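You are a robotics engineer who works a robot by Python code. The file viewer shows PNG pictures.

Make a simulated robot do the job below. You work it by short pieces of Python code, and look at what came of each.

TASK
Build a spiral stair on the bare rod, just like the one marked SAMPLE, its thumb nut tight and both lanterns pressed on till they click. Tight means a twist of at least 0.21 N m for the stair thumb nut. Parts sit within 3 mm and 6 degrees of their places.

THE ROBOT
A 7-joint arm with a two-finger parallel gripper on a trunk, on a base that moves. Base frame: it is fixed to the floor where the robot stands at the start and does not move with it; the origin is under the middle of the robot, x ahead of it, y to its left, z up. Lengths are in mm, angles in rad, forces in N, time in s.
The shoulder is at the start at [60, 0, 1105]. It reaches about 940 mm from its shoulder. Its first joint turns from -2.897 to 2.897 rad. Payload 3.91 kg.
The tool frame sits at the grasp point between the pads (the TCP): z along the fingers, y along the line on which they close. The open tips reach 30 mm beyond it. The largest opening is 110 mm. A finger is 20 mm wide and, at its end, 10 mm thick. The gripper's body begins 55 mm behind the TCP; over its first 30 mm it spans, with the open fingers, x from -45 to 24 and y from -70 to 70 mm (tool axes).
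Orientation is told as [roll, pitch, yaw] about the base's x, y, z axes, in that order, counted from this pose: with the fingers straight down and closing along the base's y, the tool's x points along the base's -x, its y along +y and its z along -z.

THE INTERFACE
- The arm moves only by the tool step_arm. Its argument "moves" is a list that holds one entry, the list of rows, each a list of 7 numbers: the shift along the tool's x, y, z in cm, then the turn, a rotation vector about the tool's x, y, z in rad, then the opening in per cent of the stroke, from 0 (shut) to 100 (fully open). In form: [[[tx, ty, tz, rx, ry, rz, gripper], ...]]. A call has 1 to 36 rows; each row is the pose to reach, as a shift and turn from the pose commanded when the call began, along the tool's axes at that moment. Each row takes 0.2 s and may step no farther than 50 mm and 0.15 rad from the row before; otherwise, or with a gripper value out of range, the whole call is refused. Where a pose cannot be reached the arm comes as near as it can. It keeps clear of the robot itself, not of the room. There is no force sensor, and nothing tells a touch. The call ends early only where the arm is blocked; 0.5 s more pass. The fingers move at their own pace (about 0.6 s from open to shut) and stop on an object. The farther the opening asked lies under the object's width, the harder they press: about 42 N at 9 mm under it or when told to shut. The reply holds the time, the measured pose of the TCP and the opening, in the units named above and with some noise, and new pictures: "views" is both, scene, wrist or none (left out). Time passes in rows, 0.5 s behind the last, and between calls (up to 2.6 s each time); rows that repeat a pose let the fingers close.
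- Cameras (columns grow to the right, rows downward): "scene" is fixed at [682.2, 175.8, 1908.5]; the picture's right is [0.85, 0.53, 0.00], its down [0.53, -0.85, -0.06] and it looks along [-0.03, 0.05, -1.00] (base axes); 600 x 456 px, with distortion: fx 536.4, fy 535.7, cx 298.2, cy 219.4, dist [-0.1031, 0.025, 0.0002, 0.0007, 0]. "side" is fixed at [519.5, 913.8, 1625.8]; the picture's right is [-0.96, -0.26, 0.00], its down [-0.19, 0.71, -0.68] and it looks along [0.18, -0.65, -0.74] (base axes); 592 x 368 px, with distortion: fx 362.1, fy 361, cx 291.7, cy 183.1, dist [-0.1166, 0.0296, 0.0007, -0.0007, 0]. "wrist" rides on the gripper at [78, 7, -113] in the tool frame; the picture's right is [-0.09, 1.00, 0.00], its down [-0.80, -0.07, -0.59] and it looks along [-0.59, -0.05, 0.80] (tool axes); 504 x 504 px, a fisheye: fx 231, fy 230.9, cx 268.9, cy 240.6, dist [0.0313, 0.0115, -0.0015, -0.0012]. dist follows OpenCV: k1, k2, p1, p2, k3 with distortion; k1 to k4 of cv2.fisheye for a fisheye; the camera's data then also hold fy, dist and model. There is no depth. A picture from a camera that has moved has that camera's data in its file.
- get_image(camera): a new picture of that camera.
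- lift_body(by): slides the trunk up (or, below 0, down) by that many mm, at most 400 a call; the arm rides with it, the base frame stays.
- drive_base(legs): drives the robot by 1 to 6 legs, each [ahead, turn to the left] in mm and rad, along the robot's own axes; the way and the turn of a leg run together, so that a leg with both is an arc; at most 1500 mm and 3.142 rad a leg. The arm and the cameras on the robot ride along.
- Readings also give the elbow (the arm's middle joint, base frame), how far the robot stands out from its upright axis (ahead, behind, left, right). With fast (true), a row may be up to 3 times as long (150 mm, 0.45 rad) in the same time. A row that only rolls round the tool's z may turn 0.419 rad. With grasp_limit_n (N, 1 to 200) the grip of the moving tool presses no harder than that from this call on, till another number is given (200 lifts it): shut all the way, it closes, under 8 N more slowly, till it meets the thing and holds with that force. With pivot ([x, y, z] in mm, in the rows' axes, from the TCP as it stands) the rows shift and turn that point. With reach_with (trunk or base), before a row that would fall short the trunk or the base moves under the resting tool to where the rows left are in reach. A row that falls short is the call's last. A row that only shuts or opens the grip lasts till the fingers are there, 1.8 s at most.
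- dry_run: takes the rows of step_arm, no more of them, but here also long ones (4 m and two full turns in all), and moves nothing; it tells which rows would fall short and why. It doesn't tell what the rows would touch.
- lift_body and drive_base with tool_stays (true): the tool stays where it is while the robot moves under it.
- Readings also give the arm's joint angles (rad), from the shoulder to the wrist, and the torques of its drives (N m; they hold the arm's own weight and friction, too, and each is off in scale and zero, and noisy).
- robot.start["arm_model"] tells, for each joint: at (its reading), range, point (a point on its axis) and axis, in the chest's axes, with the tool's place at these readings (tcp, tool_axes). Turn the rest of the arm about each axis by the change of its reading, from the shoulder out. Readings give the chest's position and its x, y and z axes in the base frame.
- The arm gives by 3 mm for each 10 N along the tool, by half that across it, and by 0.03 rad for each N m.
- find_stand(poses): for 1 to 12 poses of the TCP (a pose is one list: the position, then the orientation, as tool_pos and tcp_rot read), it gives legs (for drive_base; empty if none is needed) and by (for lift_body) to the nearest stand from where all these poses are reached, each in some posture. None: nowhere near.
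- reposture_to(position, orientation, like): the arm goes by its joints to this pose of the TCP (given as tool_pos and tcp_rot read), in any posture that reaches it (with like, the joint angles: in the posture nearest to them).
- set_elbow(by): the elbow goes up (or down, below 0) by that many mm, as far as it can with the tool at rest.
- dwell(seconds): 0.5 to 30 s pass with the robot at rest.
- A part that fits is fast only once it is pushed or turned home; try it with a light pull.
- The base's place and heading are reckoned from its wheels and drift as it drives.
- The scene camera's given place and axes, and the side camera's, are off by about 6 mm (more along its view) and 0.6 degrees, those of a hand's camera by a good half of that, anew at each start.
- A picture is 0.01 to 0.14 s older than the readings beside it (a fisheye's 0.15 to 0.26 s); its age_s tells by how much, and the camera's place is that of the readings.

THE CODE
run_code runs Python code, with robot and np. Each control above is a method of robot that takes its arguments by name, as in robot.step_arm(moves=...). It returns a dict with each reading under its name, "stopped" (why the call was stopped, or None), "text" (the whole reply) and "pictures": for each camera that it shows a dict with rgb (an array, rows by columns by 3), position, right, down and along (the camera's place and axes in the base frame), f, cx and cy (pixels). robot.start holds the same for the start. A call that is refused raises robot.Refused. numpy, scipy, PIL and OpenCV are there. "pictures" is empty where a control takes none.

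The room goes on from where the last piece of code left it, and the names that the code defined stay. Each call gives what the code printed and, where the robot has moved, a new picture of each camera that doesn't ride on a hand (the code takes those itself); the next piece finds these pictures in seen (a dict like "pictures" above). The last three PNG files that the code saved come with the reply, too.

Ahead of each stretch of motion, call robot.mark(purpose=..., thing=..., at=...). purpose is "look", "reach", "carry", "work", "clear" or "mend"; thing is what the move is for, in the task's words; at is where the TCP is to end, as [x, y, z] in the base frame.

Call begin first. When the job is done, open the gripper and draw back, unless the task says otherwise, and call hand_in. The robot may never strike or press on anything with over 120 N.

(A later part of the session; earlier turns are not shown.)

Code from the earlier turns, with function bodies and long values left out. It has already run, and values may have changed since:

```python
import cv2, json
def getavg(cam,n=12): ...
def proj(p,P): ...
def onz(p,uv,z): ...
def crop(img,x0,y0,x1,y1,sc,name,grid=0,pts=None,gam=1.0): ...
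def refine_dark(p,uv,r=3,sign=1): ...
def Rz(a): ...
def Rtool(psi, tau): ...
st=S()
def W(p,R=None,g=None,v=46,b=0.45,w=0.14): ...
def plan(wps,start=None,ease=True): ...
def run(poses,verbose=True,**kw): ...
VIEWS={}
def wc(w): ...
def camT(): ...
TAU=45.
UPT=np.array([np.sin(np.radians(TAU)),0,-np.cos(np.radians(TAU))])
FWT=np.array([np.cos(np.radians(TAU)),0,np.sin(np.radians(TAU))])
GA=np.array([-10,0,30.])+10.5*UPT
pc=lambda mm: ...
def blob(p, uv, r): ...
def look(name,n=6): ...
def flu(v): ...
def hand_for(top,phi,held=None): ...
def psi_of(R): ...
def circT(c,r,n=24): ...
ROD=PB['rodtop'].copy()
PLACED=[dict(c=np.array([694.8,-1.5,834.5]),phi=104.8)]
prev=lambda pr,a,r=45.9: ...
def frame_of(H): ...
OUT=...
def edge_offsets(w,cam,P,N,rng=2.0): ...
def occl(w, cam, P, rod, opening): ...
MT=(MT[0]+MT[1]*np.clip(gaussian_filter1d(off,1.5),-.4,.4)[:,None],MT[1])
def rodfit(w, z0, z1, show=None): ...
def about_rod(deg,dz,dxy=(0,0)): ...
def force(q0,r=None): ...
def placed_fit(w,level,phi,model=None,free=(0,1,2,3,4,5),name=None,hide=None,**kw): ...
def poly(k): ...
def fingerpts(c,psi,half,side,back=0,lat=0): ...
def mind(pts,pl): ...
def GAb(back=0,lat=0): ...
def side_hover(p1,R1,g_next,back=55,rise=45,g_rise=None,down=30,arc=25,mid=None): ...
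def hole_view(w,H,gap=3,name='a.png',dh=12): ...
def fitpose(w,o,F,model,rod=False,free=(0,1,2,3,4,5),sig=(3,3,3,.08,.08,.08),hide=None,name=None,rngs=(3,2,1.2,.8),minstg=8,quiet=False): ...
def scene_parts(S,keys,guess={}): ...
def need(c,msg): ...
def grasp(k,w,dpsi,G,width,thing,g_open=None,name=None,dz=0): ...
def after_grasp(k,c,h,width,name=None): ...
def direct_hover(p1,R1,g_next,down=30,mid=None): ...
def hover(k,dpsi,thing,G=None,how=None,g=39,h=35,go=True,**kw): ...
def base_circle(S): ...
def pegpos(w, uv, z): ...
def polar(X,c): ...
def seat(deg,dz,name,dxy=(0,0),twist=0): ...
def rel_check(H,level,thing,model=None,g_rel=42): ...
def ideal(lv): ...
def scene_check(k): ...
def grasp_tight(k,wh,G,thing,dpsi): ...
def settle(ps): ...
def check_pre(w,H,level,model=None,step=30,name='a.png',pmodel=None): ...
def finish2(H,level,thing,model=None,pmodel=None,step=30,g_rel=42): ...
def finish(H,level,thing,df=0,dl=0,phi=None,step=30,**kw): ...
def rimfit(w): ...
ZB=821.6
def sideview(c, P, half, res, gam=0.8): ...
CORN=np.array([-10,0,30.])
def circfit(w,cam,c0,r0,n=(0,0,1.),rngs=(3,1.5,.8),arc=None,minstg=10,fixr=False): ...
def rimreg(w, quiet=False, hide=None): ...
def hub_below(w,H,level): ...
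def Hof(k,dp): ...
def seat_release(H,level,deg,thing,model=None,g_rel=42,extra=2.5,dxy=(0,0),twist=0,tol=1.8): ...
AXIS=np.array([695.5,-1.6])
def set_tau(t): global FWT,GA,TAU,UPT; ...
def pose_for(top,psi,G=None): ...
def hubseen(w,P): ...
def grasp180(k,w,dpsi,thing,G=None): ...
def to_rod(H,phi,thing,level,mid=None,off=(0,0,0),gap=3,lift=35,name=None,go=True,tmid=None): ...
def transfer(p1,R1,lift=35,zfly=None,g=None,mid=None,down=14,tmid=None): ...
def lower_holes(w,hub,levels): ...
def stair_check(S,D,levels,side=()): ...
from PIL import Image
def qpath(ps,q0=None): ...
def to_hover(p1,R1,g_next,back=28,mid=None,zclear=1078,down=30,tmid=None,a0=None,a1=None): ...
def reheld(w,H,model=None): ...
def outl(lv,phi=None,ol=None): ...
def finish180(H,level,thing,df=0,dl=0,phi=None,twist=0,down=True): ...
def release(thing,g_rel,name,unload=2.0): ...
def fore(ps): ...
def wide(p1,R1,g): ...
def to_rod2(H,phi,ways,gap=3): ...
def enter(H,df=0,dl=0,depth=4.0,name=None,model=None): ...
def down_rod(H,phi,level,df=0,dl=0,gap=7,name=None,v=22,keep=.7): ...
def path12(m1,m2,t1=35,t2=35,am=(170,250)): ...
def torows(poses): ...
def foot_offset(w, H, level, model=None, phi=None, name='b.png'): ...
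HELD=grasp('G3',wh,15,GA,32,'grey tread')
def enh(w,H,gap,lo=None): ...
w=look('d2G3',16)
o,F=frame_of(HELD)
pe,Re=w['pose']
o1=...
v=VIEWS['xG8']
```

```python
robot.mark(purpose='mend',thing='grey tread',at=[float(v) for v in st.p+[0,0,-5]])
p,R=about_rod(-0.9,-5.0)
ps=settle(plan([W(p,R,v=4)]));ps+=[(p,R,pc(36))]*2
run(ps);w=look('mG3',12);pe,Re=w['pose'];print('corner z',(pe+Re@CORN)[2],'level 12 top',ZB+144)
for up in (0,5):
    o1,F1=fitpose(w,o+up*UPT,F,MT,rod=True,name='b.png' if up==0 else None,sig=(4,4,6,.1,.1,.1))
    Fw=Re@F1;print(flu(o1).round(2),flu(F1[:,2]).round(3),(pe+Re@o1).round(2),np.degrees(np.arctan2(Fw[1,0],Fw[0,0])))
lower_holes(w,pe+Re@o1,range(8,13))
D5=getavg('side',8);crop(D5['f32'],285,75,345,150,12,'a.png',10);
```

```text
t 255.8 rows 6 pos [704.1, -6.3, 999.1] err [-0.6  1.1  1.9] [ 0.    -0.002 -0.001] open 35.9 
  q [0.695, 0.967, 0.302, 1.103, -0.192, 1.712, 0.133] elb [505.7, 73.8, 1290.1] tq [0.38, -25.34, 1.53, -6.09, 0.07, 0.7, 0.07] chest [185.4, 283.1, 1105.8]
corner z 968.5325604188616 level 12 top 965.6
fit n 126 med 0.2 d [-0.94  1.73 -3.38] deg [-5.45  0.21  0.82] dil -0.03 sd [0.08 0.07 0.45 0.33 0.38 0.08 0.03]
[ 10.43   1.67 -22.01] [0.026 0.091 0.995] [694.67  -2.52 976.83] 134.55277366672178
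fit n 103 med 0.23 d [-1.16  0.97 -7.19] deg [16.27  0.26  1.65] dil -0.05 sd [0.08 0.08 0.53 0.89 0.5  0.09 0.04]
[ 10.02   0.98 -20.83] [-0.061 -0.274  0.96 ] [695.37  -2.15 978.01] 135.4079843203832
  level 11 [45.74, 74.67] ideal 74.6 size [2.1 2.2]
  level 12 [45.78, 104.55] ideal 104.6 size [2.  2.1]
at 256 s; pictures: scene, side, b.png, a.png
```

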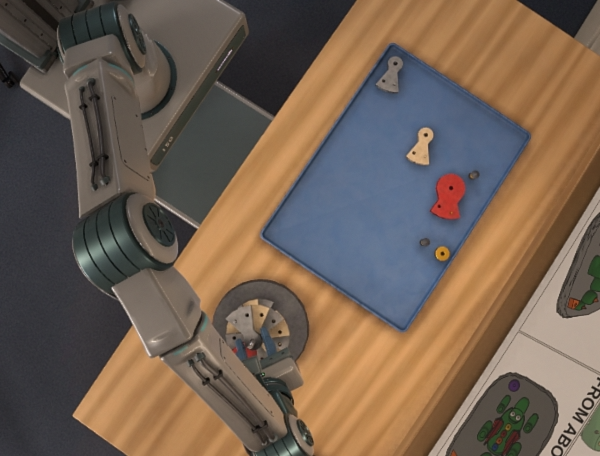

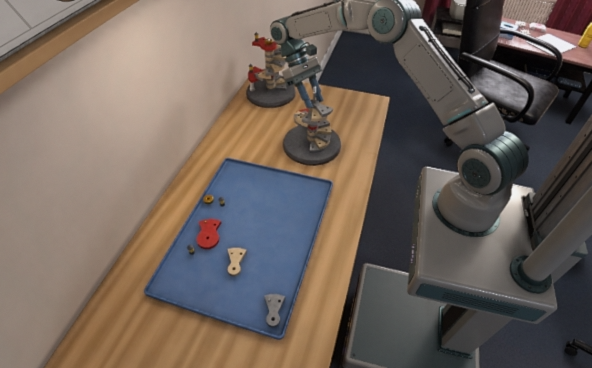

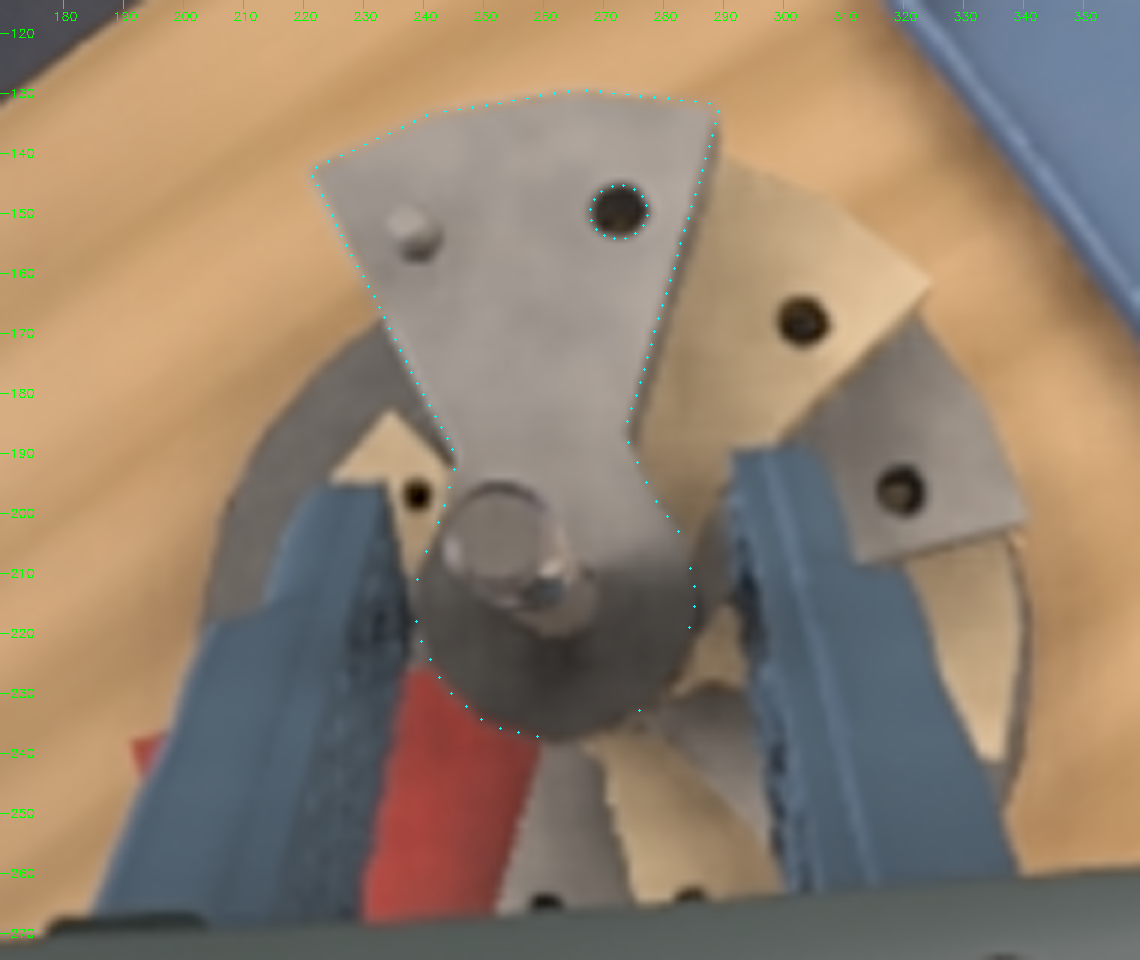

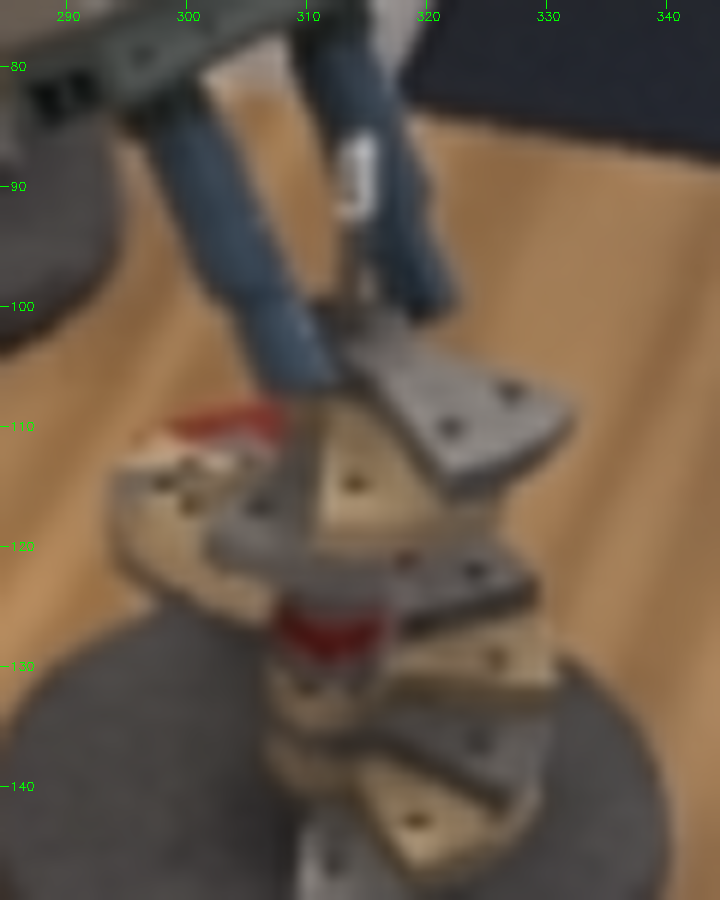

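```python
w=look('m2G3',24);pe,Re=w['pose']
o1,F1=fitpose(w,o,F,MT,rod=True,sig=(4,4,6,.1,.1,.1));hub=pe+Re@o1
cam=camT();hp=[proj(cam,np.c_[OUT,np.full(len(OUT),z)]@F1.T+o1).astype(np.float32) for z in(0,-6,-12)]
def hide(P):
    uv=proj(cam,P);return np.array([max(cv2.pointPolygonTest(h_,(float(a),float(b)),True) for h_ in hp)>-2.5 for a,b in uv])
oo,FF=fitpose(w,Re.T@(np.array([*hub[:2],ZB+144])-pe),Re.T@Rz(104.6),MT,rod=True,free=(0,1,2,3,4,5),hide=hide,name='b.png',sig=(.1,.1,.3,.08,.08,.03),rngs=(2,1.5,1.,.8))
print('L12 peg base',pe+Re@(oo+FF@[39.75,22.95,0]),'L13 hole bottom',pe+Re@(o1+F1@[45.9,0,-12]))
T=[]
for (u,v) in ((272,150),(303,168),(319,196)):
    I=w['f32'][v-7:v+8,u-7:u+8];lo=I.min();J=np.zeros_like(w['f32']);J[v-7:v+8,u-7:u+8]=(I-lo)/70*255
    T.append(crop(J,u-7,v-7,u+8,v+8,26,None,5,np.r_[proj(cam,circT(o1+F1@[45.9,0,-7.5],2.3)),proj(cam,circT(o1+F1@[45.9,0,0],3.25))],gam=.8))
Image.fromarray(np.hstack(T)).save('a.png')
for n,lv,ph in (('xG7',11,74.4),('xG8',9,16.5),('xG4',7,314.6),('xG5',5,224.6),('xT2',4,194.6),('xG2',3,164.6)):
    print(n,end=' ');placed_fit(VIEWS[n],lv,ph,quiet=False)
```

```text
fit n 125 med 0.21 d [-0.92  1.72 -3.38] deg [-5.43  0.24  0.83] dil -0.03 sd [0.08 0.07 0.45 0.34 0.37 0.08 0.03]
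fit n 54 med 0.11 d [ 0.73 -0.82 -0.08] deg [-0.06  2.78  0.46] dil 0.04 sd [0.19 0.22 0.31 1.   0.5  0.27 0.04]
L12 peg base [662.78934735  30.78953598 963.57715234] L13 hole bottom [663.32624467  30.9656572  964.59248326]
xG7 fit n 110 med 0.15 d [ 0.77 -0.61 -1.24] deg [0.66 0.86 0.19] dil -0.14 sd [0.35 0.06 1.27 0.38 0.62 0.11 0.08]
placed {'c': array([696.29378311,  -1.01913473, 952.35727695]), 'phi': np.float64(74.59966708804444)}
xG8 fit n 91 med 0.16 d [ 0.82  0.12 -0.42] deg [-2.83  0.91 -0.04] dil 0.01 sd [0.15 0.1  0.57 0.4  0.38 0.1  0.04]
placed {'c': array([696.25194343,  -1.25298507, 929.17937902]), 'phi': np.float64(16.442559837351055)}
xG4 fit n 38 med 0.18 d [-0.32 -0.74 -2.05] deg [8.75 0.64 0.3 ] dil 0.29 sd [0.11 0.18 1.54 2.07 2.36 0.33 0.19]
placed {'c': array([694.74695718,  -1.89674641, 903.55413992]), 'phi': np.float64(314.9449957748154)}
xG5 fit n 112 med 0.12 d [1.32 0.35 0.91] deg [-0.36  1.47  0.36] dil -0.19 sd [0.16 0.06 0.61 0.35 0.38 0.07 0.04]
placed {'c': array([694.80060193,  -2.77487258, 882.51179776]), 'phi': np.float64(224.9558160544419)}
xT2 fit n 98 med 0.13 d [ 2.33  0.46 -0.9 ] deg [-0.93  0.4  -0.17] dil 0.04 sd [0.15 0.1  0.58 0.43 0.38 0.09 0.03]
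placed {'c': array([693.35719263,  -2.63310666, 868.7009573 ]), 'phi': np.float64(194.42745231515664)}
xG2 fit n 100 med 0.1 d [2.15 0.89 0.73] deg [-2.86  0.68  1.71] dil 0.06 sd [0.11 0.11 0.51 0.3  0.34 0.1  0.03]
placed {'c': array([693.19206231,  -1.88546128, 858.33290333]), 'phi': np.float64(166.29182467653146)}
at 256 s; pictures: b.png, a.png
```

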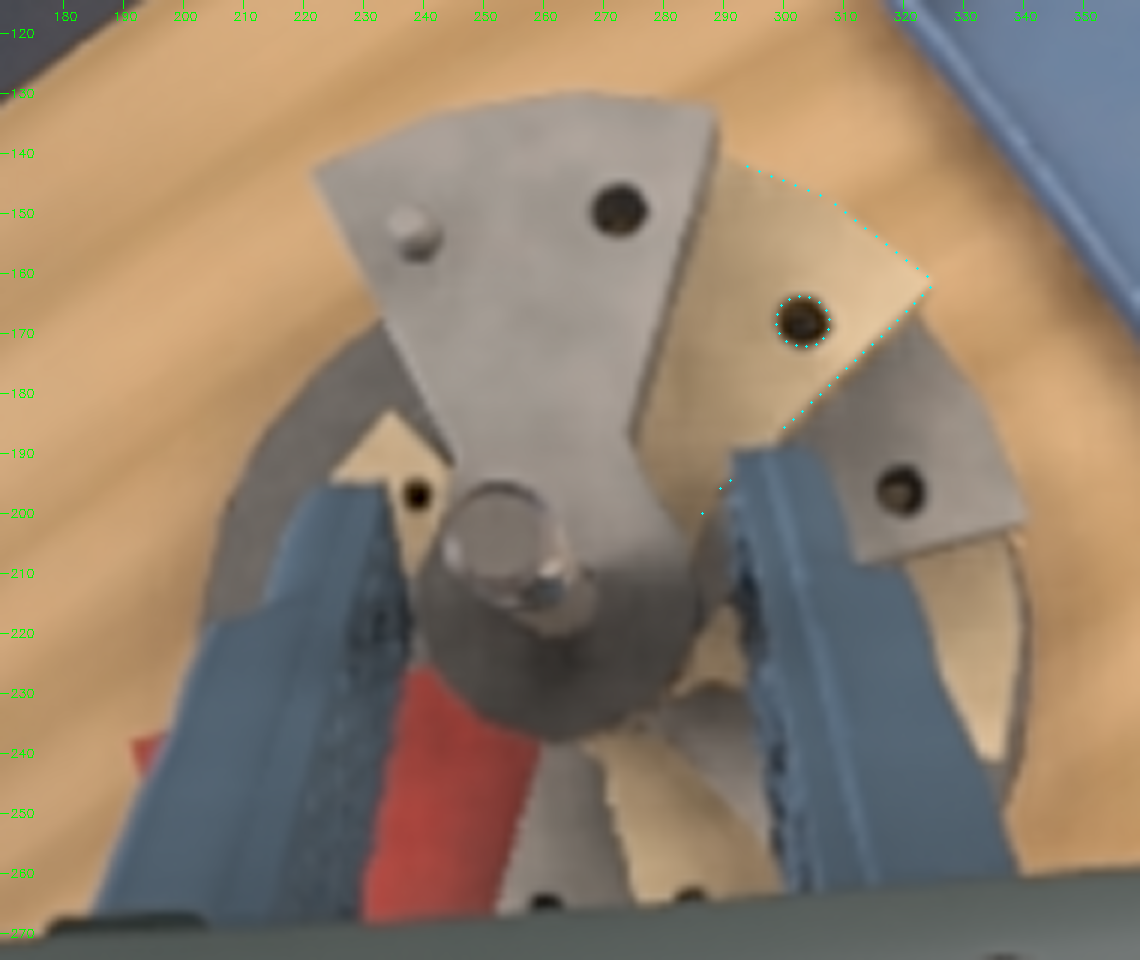

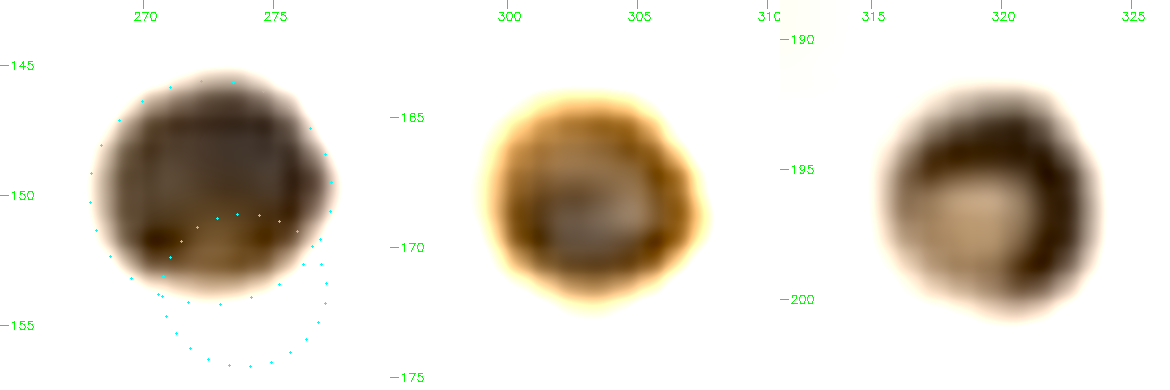

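```python
PLACED.append(dict(c=np.array([*AXIS,ZB+156]),phi=134.6))
scene_check('T1')
def from_seat(p1,R1,g,**kw):
    f=st.R@FWT;a0=psi_of(st.R);a1=psi_of(R1);top=st.p-14*f;top[2]=1082;B=p1+[0,0,30];m=(top+B)/2;m[2]=1060
    return settle(plan([W(st.p+[0,0,25],None,pc(42),v=20,b=8),W(top,b=20),W(m,Rtool((a0+a1)/2,TAU),g),W(B,R1,b=15),W(p1,R1,v=20)]))
ps=hover('T1',15,'tan tread',how=from_seat,go=False);print(np.c_[np.array([p for p,_,_ in ps]),fore(ps),qpath(ps)[:,5]*100].round(0)[:12])
wh=hover('T1',15,'tan tread',how=from_seat)
S_=getavg('scene',4);D_=getavg('side',4);stair_check(S_,D_,range(6,14),side=(13,12,11))
```

```text
scene T1 [0.2 0.2 0. ] 46.0 0.1
24 every row is in reach ('forearm 184 body 40 fingers 14 ikerr 0.0', array([-0.62,  1.03,  0.02,  1.34, -0.65,  1.13, -0.78]))
[[ 705.   -7. 1009.  184.  804.  -70. 1177.  173.]
 [ 708.   -9. 1036.  207.  807.  -72. 1204.  179.]
 [ 717.   -8. 1078.  241.  818.  -67. 1246.  190.]
 [ 720.   23. 1079.  245.  829.  -22. 1247.  186.]
 [ 724.   54. 1076.  251.  837.   24. 1244.  181.]
 [ 727.   86. 1074.  263.  844.   71. 1242.  177.]
 [ 730.  117. 1071.  281.  848.  118. 1239.  173.]
 [ 733.  148. 1069.  303.  850.  166. 1236.  169.]
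 [ 736.  179. 1064.  328.  849.  213. 1232.  165.]
 [ 740.  211. 1058.  355.  847.  259. 1226.  162.]
 [ 743.  242. 1049.  383.  843.  304. 1217.  158.]
 [ 746.  273. 1039.  410.  837.  349. 1207.  153.]]
24 every row is in reach ('forearm 184 body 40 fingers 14 ikerr 0.0', array([-0.62,  1.03,  0.02,  1.34, -0.65,  1.13, -0.78]))
t 260.9 rows 24 pos [772.0, 527.1, 873.2] err [-0.   0.6  1. ] [-0.001 -0.001 -0.001] open 39.6 
  q [-0.283, 1.136, 0.621, 1.337, -1.133, 1.401, -0.552] elb [586.2, 397.8, 1237.5] tq [0.66, -25.96, 3.69, -4.45, -0.35, 0.52, 0.14] chest [186.4, 283.4, 1102.9]
6 [ 0.4 -0.2] [45.23, 254.94] ideal 254.6 
7 [0.2 0.1] [45.37, 315.56] ideal 314.6 
8 [-0.4  0.5] [45.23, 346.05] ideal 344.6 
9 [-0.4  0.1] [45.71, 15.81] ideal 14.6 
10 [-0.7  0.7] [46.48, 46.44] ideal 44.6 
11 [-0.5  0.5] [47.04, 75.66] ideal 74.6 dz -9.6 [3.37, 3.37]
12 [-0.6  0.4] [47.2, 104.95] ideal 104.6 dz -8.7 [4.4, 4.4]
13 [-0.8  0.1] [47.14, 134.54] ideal 134.6 dz 5.9 [4.75, 4.75]
at 261 s; pictures: scene, side, c.png
```

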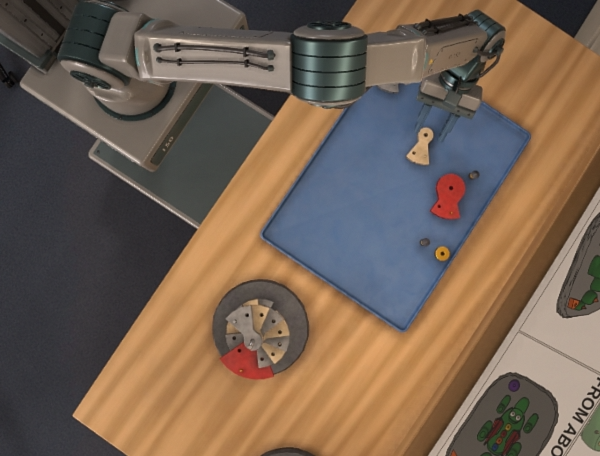

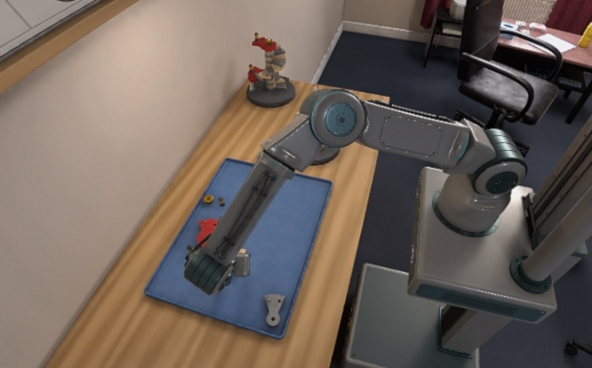

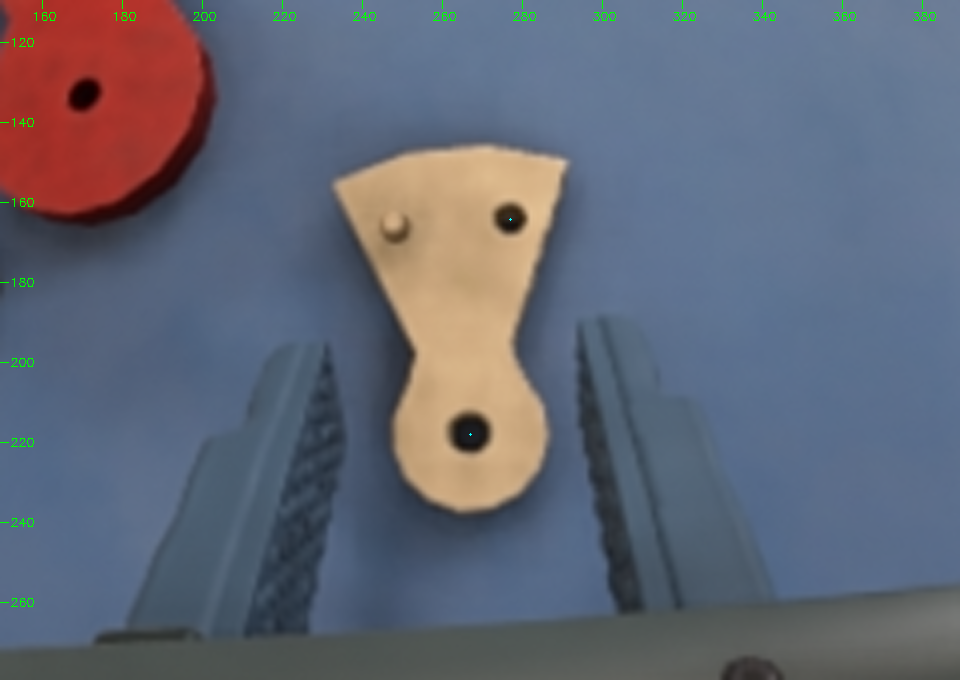

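```python
HELD=grasp('T1',wh,15,GA,32,'tan tread')
w=to_rod(HELD,ideal(14),'tan tread',14)
```

```text
seen [774.36 516.18 817.37] 45.85 -92.07
t 262.4 rows 6 pos [772.3, 527.3, 836.8] err [0.3 0.6 0.4] [-0.002 -0.     0.001] open 30.2 
  q [-0.304, 1.197, 0.59, 1.312, -1.152, 1.361, -0.532] elb [590.0, 406.6, 1212.7] tq [0.31, -25.31, 3.62, -4.47, -0.33, 0.53, 0.09] chest [186.4, 283.3, 1102.9]
plane from scale -19.16 from arm -19.41
expected [ 10.82  -0.56 -19.41] [ 55.11 -12.42 -19.49] held [ 10.42  -0.23 -19.29] [ 54.8  -12.07 -19.29] corner z 1.1
19 every row is in reach ('forearm 237 body 88 fingers 11 ikerr 0.0', array([ 0.35,  0.84, -0.17,  1.13, -0.16,  1.73, -0.49]))
t 266.7 rows 19 pos [706.5, -1.0, 1069.3] err [0.6 0.9 1.2] [-0.001  0.002  0.004] open 30.2 
  q [0.632, 0.857, 0.374, 1.129, -0.466, 1.798, -0.269] elb [502.3, 106.7, 1330.0] tq [0.54, -25.19, 1.53, -6.15, -0.26, 0.63, 0.07] chest [186.7, 283.4, 1104.9]
[0.3636 0.8213 0.3217 0.     0.0021 0.003 ]
hub at [ 695.78   -0.99 1049.18] axis by pose: fwd 0.28 left 0.61
at 267 s; pictures: scene, side, b.png, a.png
```

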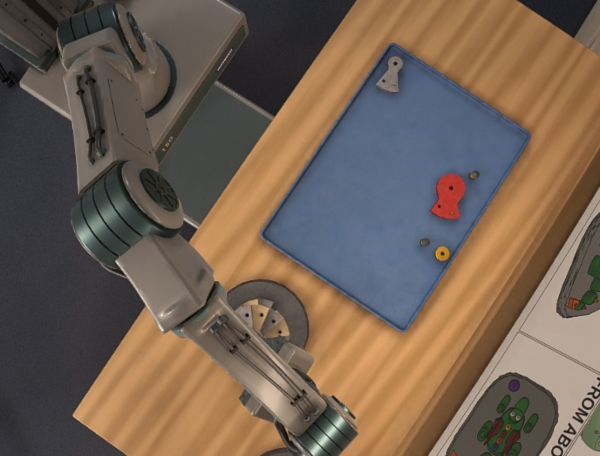

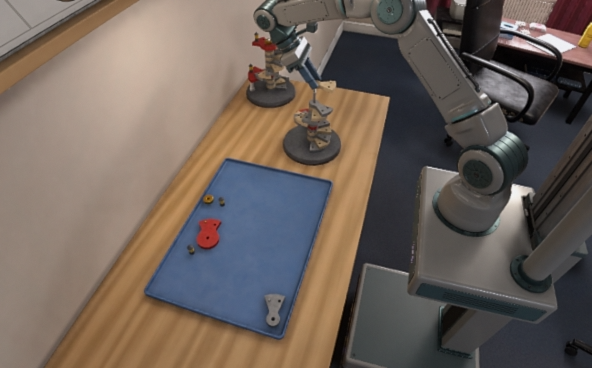

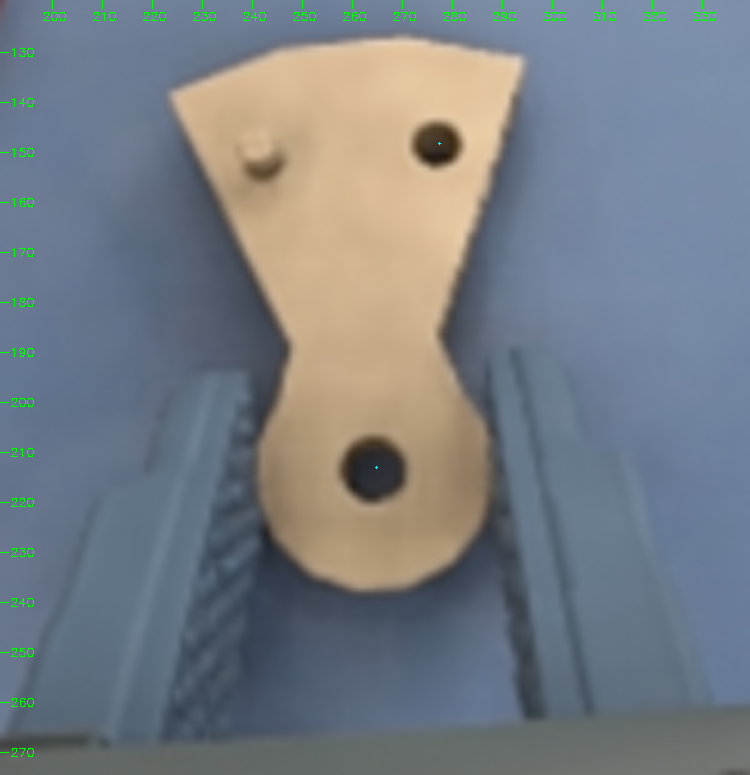

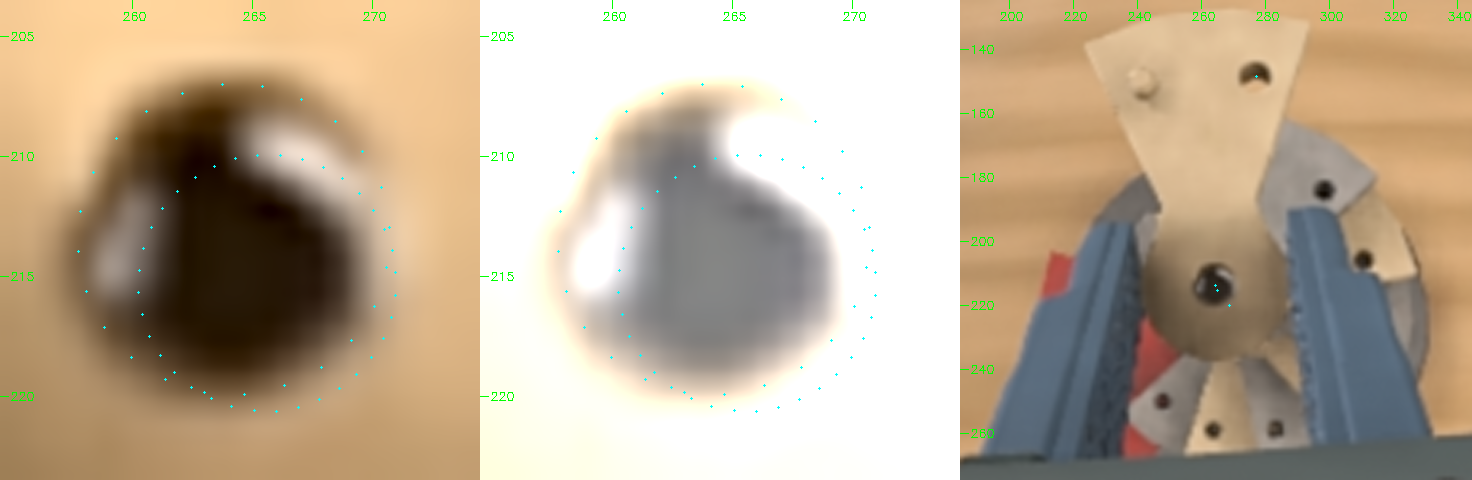

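```python
def step_in(H,depth,df=0,dl=0,name='e',v=7,model=None,v0=None):
    q0=np.array(st.last['joint torques']);d=df*(st.R@FWT)+dl*(st.R@[0,-1,0]);A=st.p+d
    dz=(ROD[2]+12-depth-1.1)-(st.p+st.R@H['c'])[2]
    ws=([W(A+[0,0,-1.2],v=3,b=.3)] if np.linalg.norm(d)>.4 else [])+([W(A+[0,0,-8],v=v0,b=.3)] if v0 else [])+[W(A+[0,0,dz],v=v)]
    run(settle(plan(ws)));w=look(name+H['k'],12);pe,Re=w['pose'];hub=pe+Re@H['c'];dp=ROD[2]+12-hub[2]
    print('devs',w['devs'][:3].mean(0).round(4),'force',force(q0).round(1),'hub',hub.round(2),'depth %.1f'%dp)
    o,F=frame_of(H);fitpose(w,o,F,model or MT,rod=True,sig=(3,3,3,.02,.02,.08))
    tipview(w,H,dp);return w
def tipview(w,H,dp):
    u,v=H['uv'][0].round().astype(int);I=w['f32'][v-13:v+11,u-13:u+11];lo,hi=np.percentile(I,1),np.percentile(I,99)
    J=np.zeros_like(w['f32']);J[v-13:v+11,u-13:u+11]=(I-lo)/(hi-lo)*255
    pts=np.r_[proj(camT(),circT(H['c'],4.3)),proj(camT(),circT(H['c']+(dp-12)*UPT,3.2,48))]
    a=crop(J,u-13,v-13,u+11,v+11,24,None,5,pts,gam=.8);a0=crop(J,u-13,v-13,u+11,v+11,24,None,5,gam=.8)
    Image.fromarray(np.hstack([a,a0])).save('a.png')
w=step_in(HELD,16,dl=0.3,v0=5)
```

```text
t 268.1 rows 6 pos [705.1, -1.1, 1048.3] err [-0.8  1.1 -0. ] [0.    0.002 0.003] open 30.2 
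  q [0.63, 0.874, 0.368, 1.154, -0.466, 1.758, -0.258] elb [506.3, 104.9, 1321.5] tq [0.24, -24.18, 1.36, -6.47, -0.26, 0.64, 0.1] chest [186.6, 283.5, 1104.9]
devs [0.2344 1.2117 0.1232 0.0002 0.0026 0.0038] force [-0.1 -0.   0.2] hub [ 695.66   -1.08 1029.19] depth 17.0
fit n 133 med 0.17 d [-0.14  0.   -1.57] deg [-0.12 -1.6   0.27] dil -0.07 sd [0.08 0.07 0.48 0.32 0.45 0.07 0.03]
at 268 s; pictures: scene, side, a.png
```

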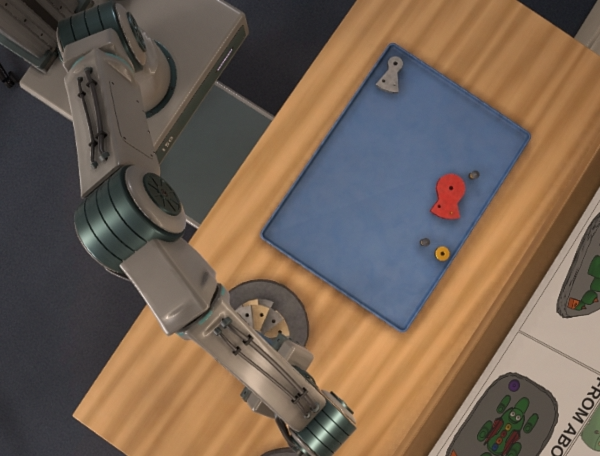

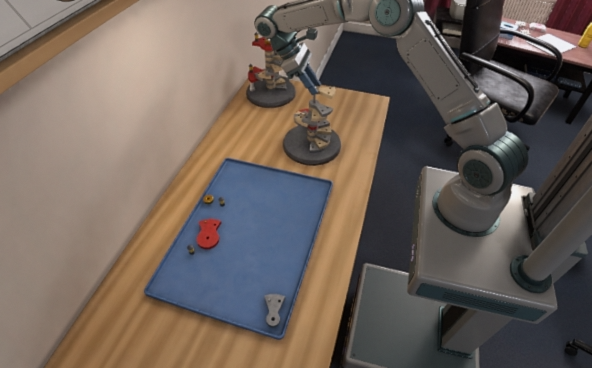

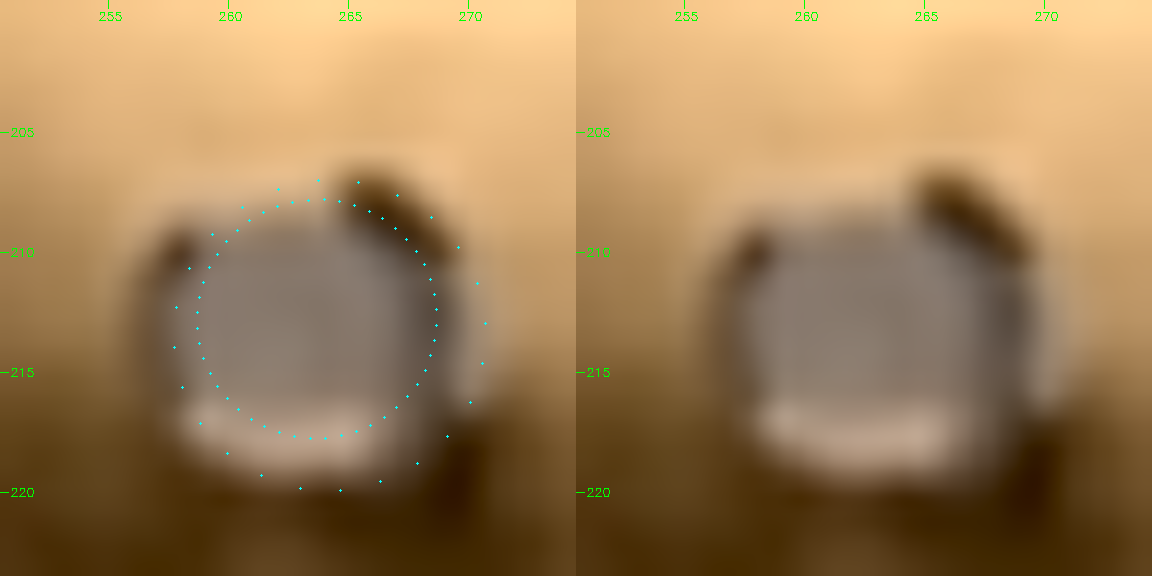

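```python
w=step_in(HELD,26,dl=0.7,df=0.1,name='f',v=4)
```

```text
t 269.2 rows 5 pos [705.6, -2.2, 1046.1] err [-0.2  0.7  7.8] [-0.004  0.004  0.004] open 30.2 
  q [0.63, 0.881, 0.365, 1.154, -0.469, 1.752, -0.257] elb [504.5, 102.6, 1322.9] tq [-0.22, -15.77, 0.77, -3.35, 0.22, -1.13, 0.15] chest [185.3, 282.7, 1106.1]
devs [-0.0524  0.8868  7.8409 -0.0032  0.0045  0.0029] force [ 0.3 -0.3 15. ] hub [ 695.28   -2.02 1025.06] depth 21.1
fit n 132 med 0.15 d [-0.1   0.11 -1.72] deg [-0.22 -1.57  0.19] dil -0.04 sd [0.08 0.07 0.49 0.33 0.42 0.07 0.03]
at 269 s; pictures: scene, side, a.png
```

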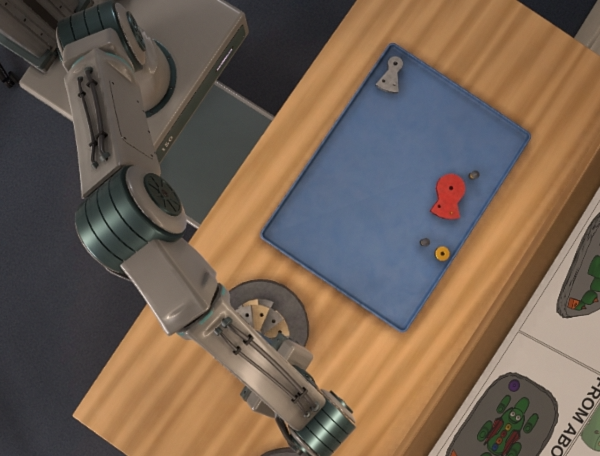

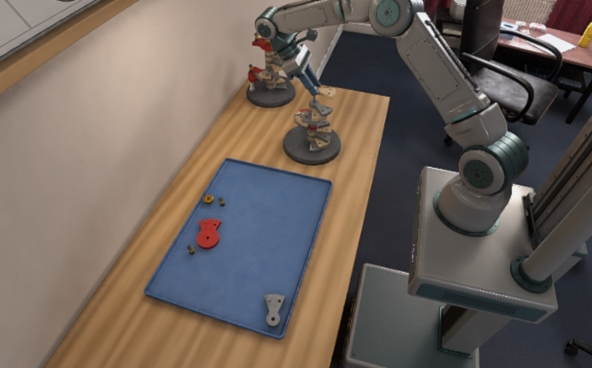

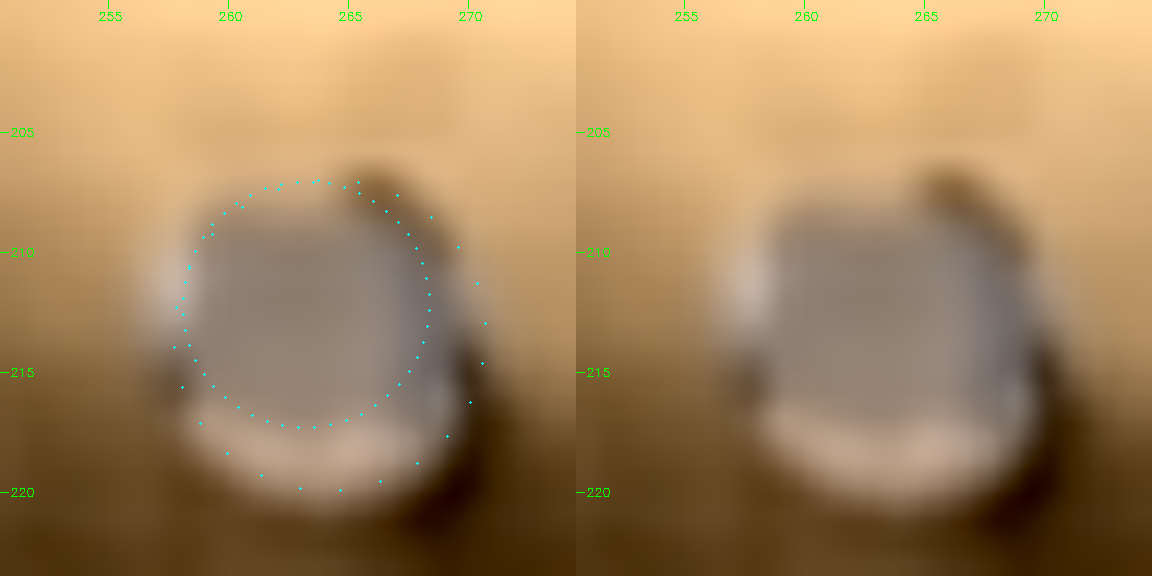

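```python
def wiggle_rows(p,R,g,r=0.9,n=6,dz=0,turns=1,a0=90):
    f=R@FWT;l=R@[0,-1,0];N=n*turns
    return [(p+r*(np.cos(np.radians(a0+360*i/n))*f+np.sin(np.radians(a0+360*i/n))*l)+[0,0,dz*(i+1)/N],R,g) for i in range(N)]
qfree=np.array(VIEWS['eT1']['rd']['joint torques'])
p=st.p+0.4*(st.R@[0,-1,0])-0.2*(st.R@FWT)+[0,0,4.0]
robot.mark(purpose='work',thing='tan tread',at=[float(v) for v in p])
run([(p,st.R,st.g)]+wiggle_rows(p,st.R,st.g)+[(p,st.R,st.g)])
w=look('f2T1',12);pe,Re=w['pose'];hub=pe+Re@HELD['c'];dp=ROD[2]+12-hub[2]
print('devs',w['devs'][:3].mean(0).round(4),'force',force(qfree).round(1),'hub',hub.round(2),'depth %.1f'%dp);tipview(w,HELD,dp)
```

```text
t 271.1 rows 8 pos [706.9, -1.7, 1043.4] err [0.9 1.6 1.1] [-0.002  0.004  0.004] open 30.2 
  q [0.63, 0.881, 0.363, 1.159, -0.466, 1.745, -0.258] elb [506.0, 101.2, 1319.3] tq [0.02, -24.27, 1.52, -6.66, -0.32, 0.79, 0.05] chest [186.0, 283.3, 1105.2]
devs [ 0.3414  1.2369  0.3463 -0.0003  0.0031  0.0036] force [ 0.1 -0.2 -0.8] hub [ 695.86   -2.15 1023.42] depth 22.7
at 271 s; pictures: scene, side, a.png
```

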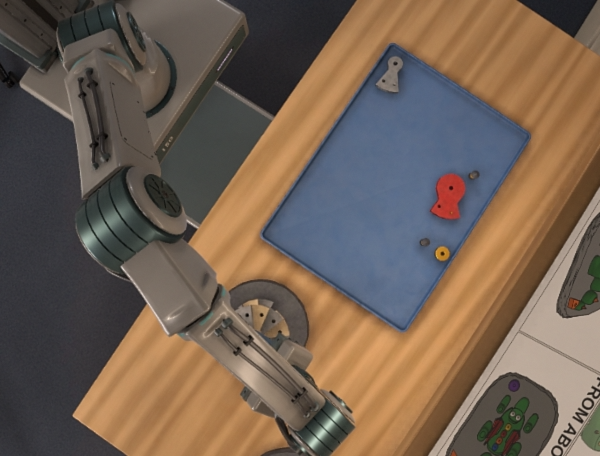

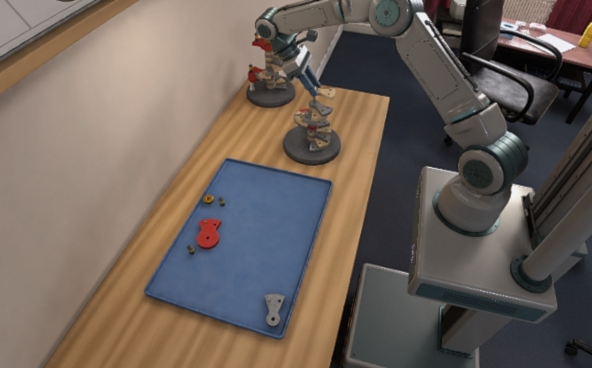

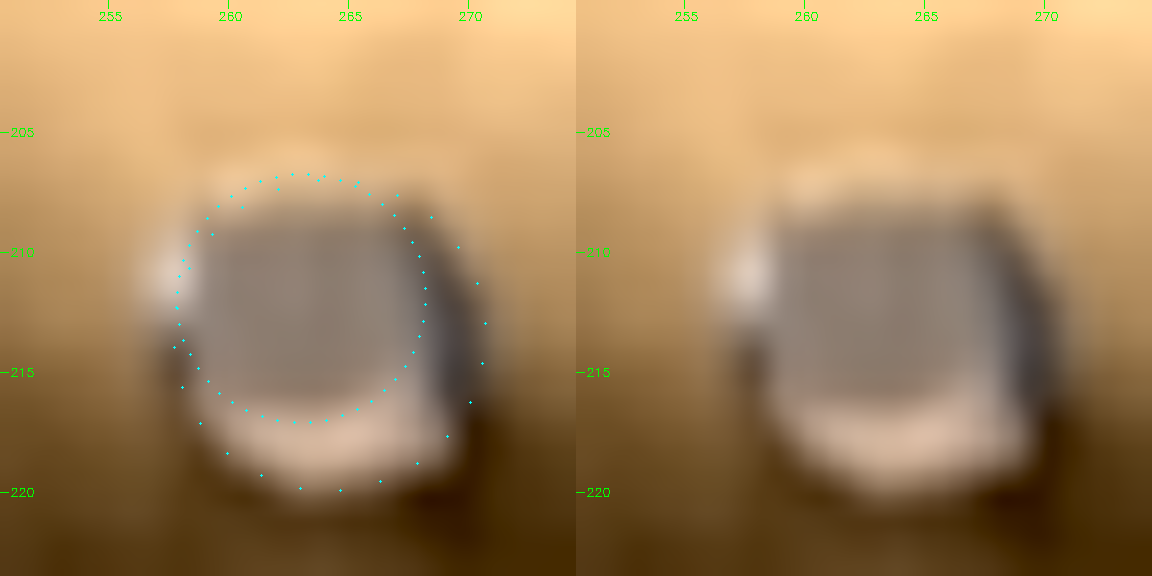

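```python
robot.mark(purpose='carry',thing='tan tread',at=[float(v) for v in hand_for([*AXIS,ZB+168],ideal(14),HELD)[0]])
print(finish(HELD,14,'tan tread'))
```

```text
5 ('forearm 193 body 45 fingers 9 ikerr 0.0', array([ 0.47,  0.89,  0.04,  1.18, -0.28,  1.64, -0.38]))
t 272.4 rows 5 pos [706.2, -0.8, 1016.9] err [0.2 1.8 2. ] [-0.002  0.004  0.004] open 30.2 
  q [0.627, 0.913, 0.353, 1.178, -0.469, 1.696, -0.243] elb [510.4, 97.9, 1312.6] tq [0.29, -24.61, 1.69, -6.12, -0.21, 0.75, 0.11] chest [186.0, 283.3, 1105.2]
[ 0.42    1.1337  0.4931 -0.001   0.0029  0.0034]
hub at [695.86  -1.45 996.08] hole at [651.54  10.63 996.17]
held 6dof: fit n 135 med 0.19 d [ 0.03  0.07 -2.25] deg [-0.43 -1.93  0.21] dil 0.02 sd [0.09 0.07 0.53 0.35 0.45 0.08 0.04]
held flat: fit n 134 med 0.17 d [-0.13 -0.16  0.  ] deg [0.   0.   0.38] dil -0.05 sd [0.03 0.05 0.07 0.02]
held phi 165.13 ideal 164.6 hub [695.94  -1.39 996.08]
prev: fit n 50 med 0.08 d [ 1.66  0.04 -5.85] deg [0.   0.   2.12] dil 0.01 sd [0.25 0.09 0.72 0.13 0.04]
{'c': array([694.74886578,  -0.23307454, 971.74584776]), 'phi': np.float64(136.71583997434135)}
mismatch in tread axes [  1.39   0.42 -24.42]
Traceback (most recent call last):
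  File "code139", line 2, in <module>
    print(finish(HELD,14,'tan tread'))
          ~~~~~~^^^^^^^^^^^^^^^^^^^^^
  File "code60", line 29, in finish
    down_rod(H,phi,level,df=df,dl=dl,keep=.5);return finish2(H,level,thing,step=step,**kw)
                                                     ~~~~~~~^^^^^^^^^^^^^^^^^^^^^^^^^^^^^^
  File "code60", line 23, in finish2
    need(np.abs(r['tilt'][:2]).max()<3 and r['shift']<1.0 and abs(r['mm'][0])<1.2 and abs(r['mm'][1])<1.5 and abs(r['mm'][2]+19)<5.5,'before seating')
    ~~~~^^^^^^^^^^^^^^^^^^^^^^^^^^^^^^^^^^^^^^^^^^^^^^^^^^^^^^^^^^^^^^^^^^^^^^^^^^^^^^^^^^^^^^^^^^^^^^^^^^^^^^^^^^^^^^^^^^^^^^^^^^^^^^^^^^^^^^^^^^^^^^
  File "code51", line 4, in need
    if not c: raise RuntimeError('CHECK FAILED: '+msg)
              ^^^^^^^^^^^^^^^^^^^^^^^^^^^^^^^^^^^^^^^^
RuntimeError: CHECK FAILED: before seating
at 272 s; pictures: scene, side, a.png
```

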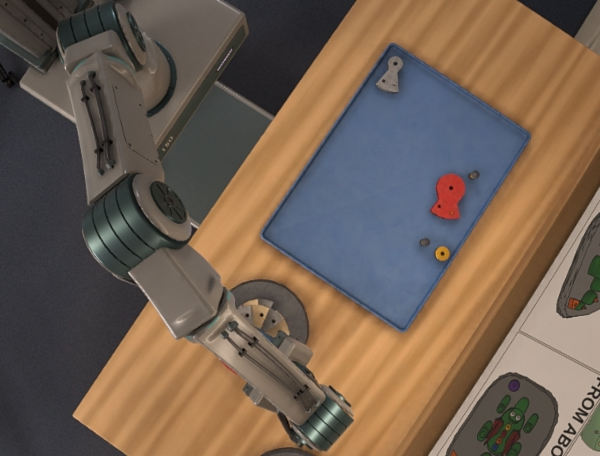

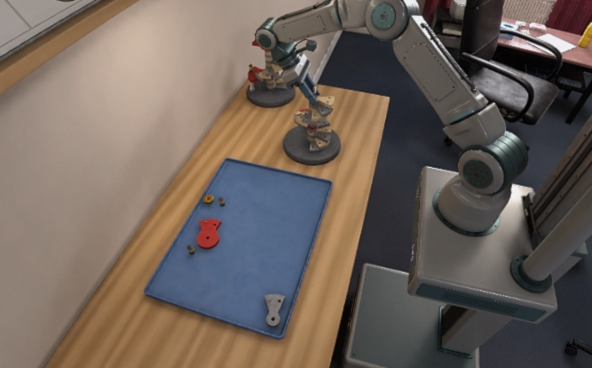

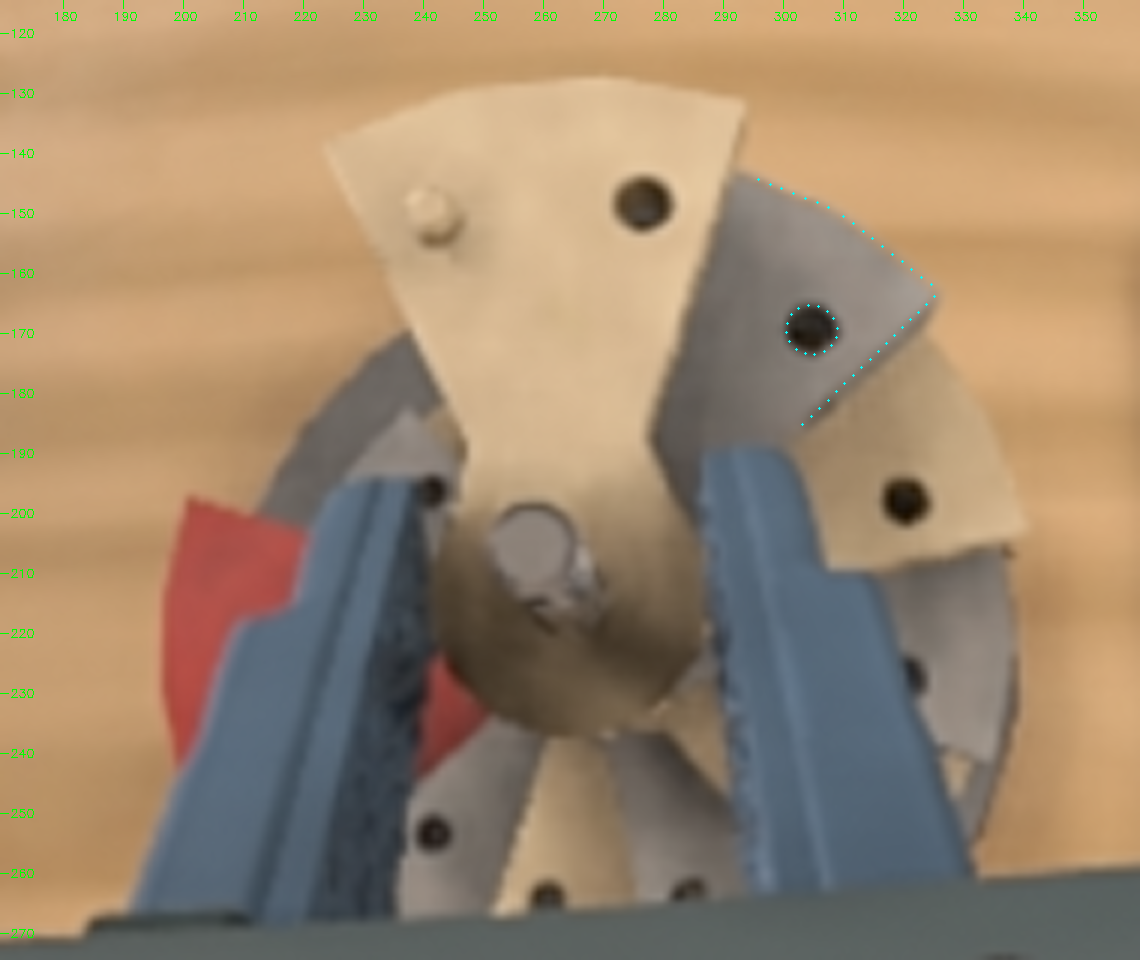

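```python
w=VIEWS['dT1'];pe,Re=w['pose'];hub=pe+Re@HELD['c'];lower_holes(w,hub,range(7,14))
for dz in (-2,-4): 
    P=prev(dict(c=np.array([*hub[:2],ZB+156+dz]),phi=ideal(13)),0);c=wc(w);u2=blob(w,refine_dark(w,proj(c,P)[0],5),4.2)[0];print(dz,polar(onz(c,u2,P[2])[0],hub))
```

```text
level 7 [45.64, 314.09] ideal 314.6 size [2.  2.1]
  level 12 [45.52, 105.08] ideal 104.6 size [2.  2.1]
  level 13 [45.94, 135.89] ideal 134.6 size [2.  2.1]
-2 (np.float64(46.52), np.float64(136.13))
-4 (np.float64(47.11), np.float64(136.37))
at 272 s; pictures: none, as the robot has not moved
```

```python
print(seat_release(HELD,14,0.6,'tan tread',twist=-1.3))
```

```text
t 273.8 rows 6 pos [705.1, -3.7, 1007.8] err [-0.8 -1.   1.4] [-0.002 -0.001  0.003] open 30.2 
  q [0.628, 0.922, 0.349, 1.18, -0.463, 1.684, -0.232] elb [515.1, 98.4, 1306.9] tq [0.25, -22.81, 1.78, -5.0, 0.01, -0.08, 0.09] chest [185.8, 283.5, 1105.3]
[-0.1972 -0.2796  1.67   -0.0008 -0.001   0.0016]
force [-0.8 -0.   5.1]
top z 988.41 nominal 989.6 turn in grip [ 0.02  0.01 -0.05]
t 275.1 rows 5 pos [707.4, -1.0, 1020.9] err [1.5 1.7 0.5] [ 0.001 -0.002 -0.   ] open 42.2 
  q [0.628, 0.904, 0.349, 1.175, -0.456, 1.702, -0.237] elb [509.7, 103.3, 1310.4] tq [-0.03, -24.62, 1.68, -6.55, -0.17, 0.77, 0.07] chest [186.1, 283.3, 1105.2]
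fit n 131 med 0.18 d [ 0.32  0.45 -1.82] deg [ 0.91  0.67 -0.02] dil 0.13 sd [0.11 0.08 0.67 0.4  0.46 0.07 0.05]
placed {'c': array([695.06416115,  -1.94757333, 987.777299  ]), 'phi': np.float64(163.88751477410466)}
fit n 131 med 0.23 d [-0.44  0.15  0.  ] deg [ 0.    0.   -0.07] dil -0.04 sd [0.04 0.05 0.07 0.02]
placed {'c': array([695.88002048,  -1.86713496, 989.6       ]), 'phi': np.float64(163.833535346554)}
  level 13 (np.float64(45.88), np.float64(134.73)) ideal 134.60000000000002
  level 12 (np.float64(46.03), np.float64(105.45)) ideal 104.60000000000002
True
at 275 s; pictures: scene, side, b.png
```

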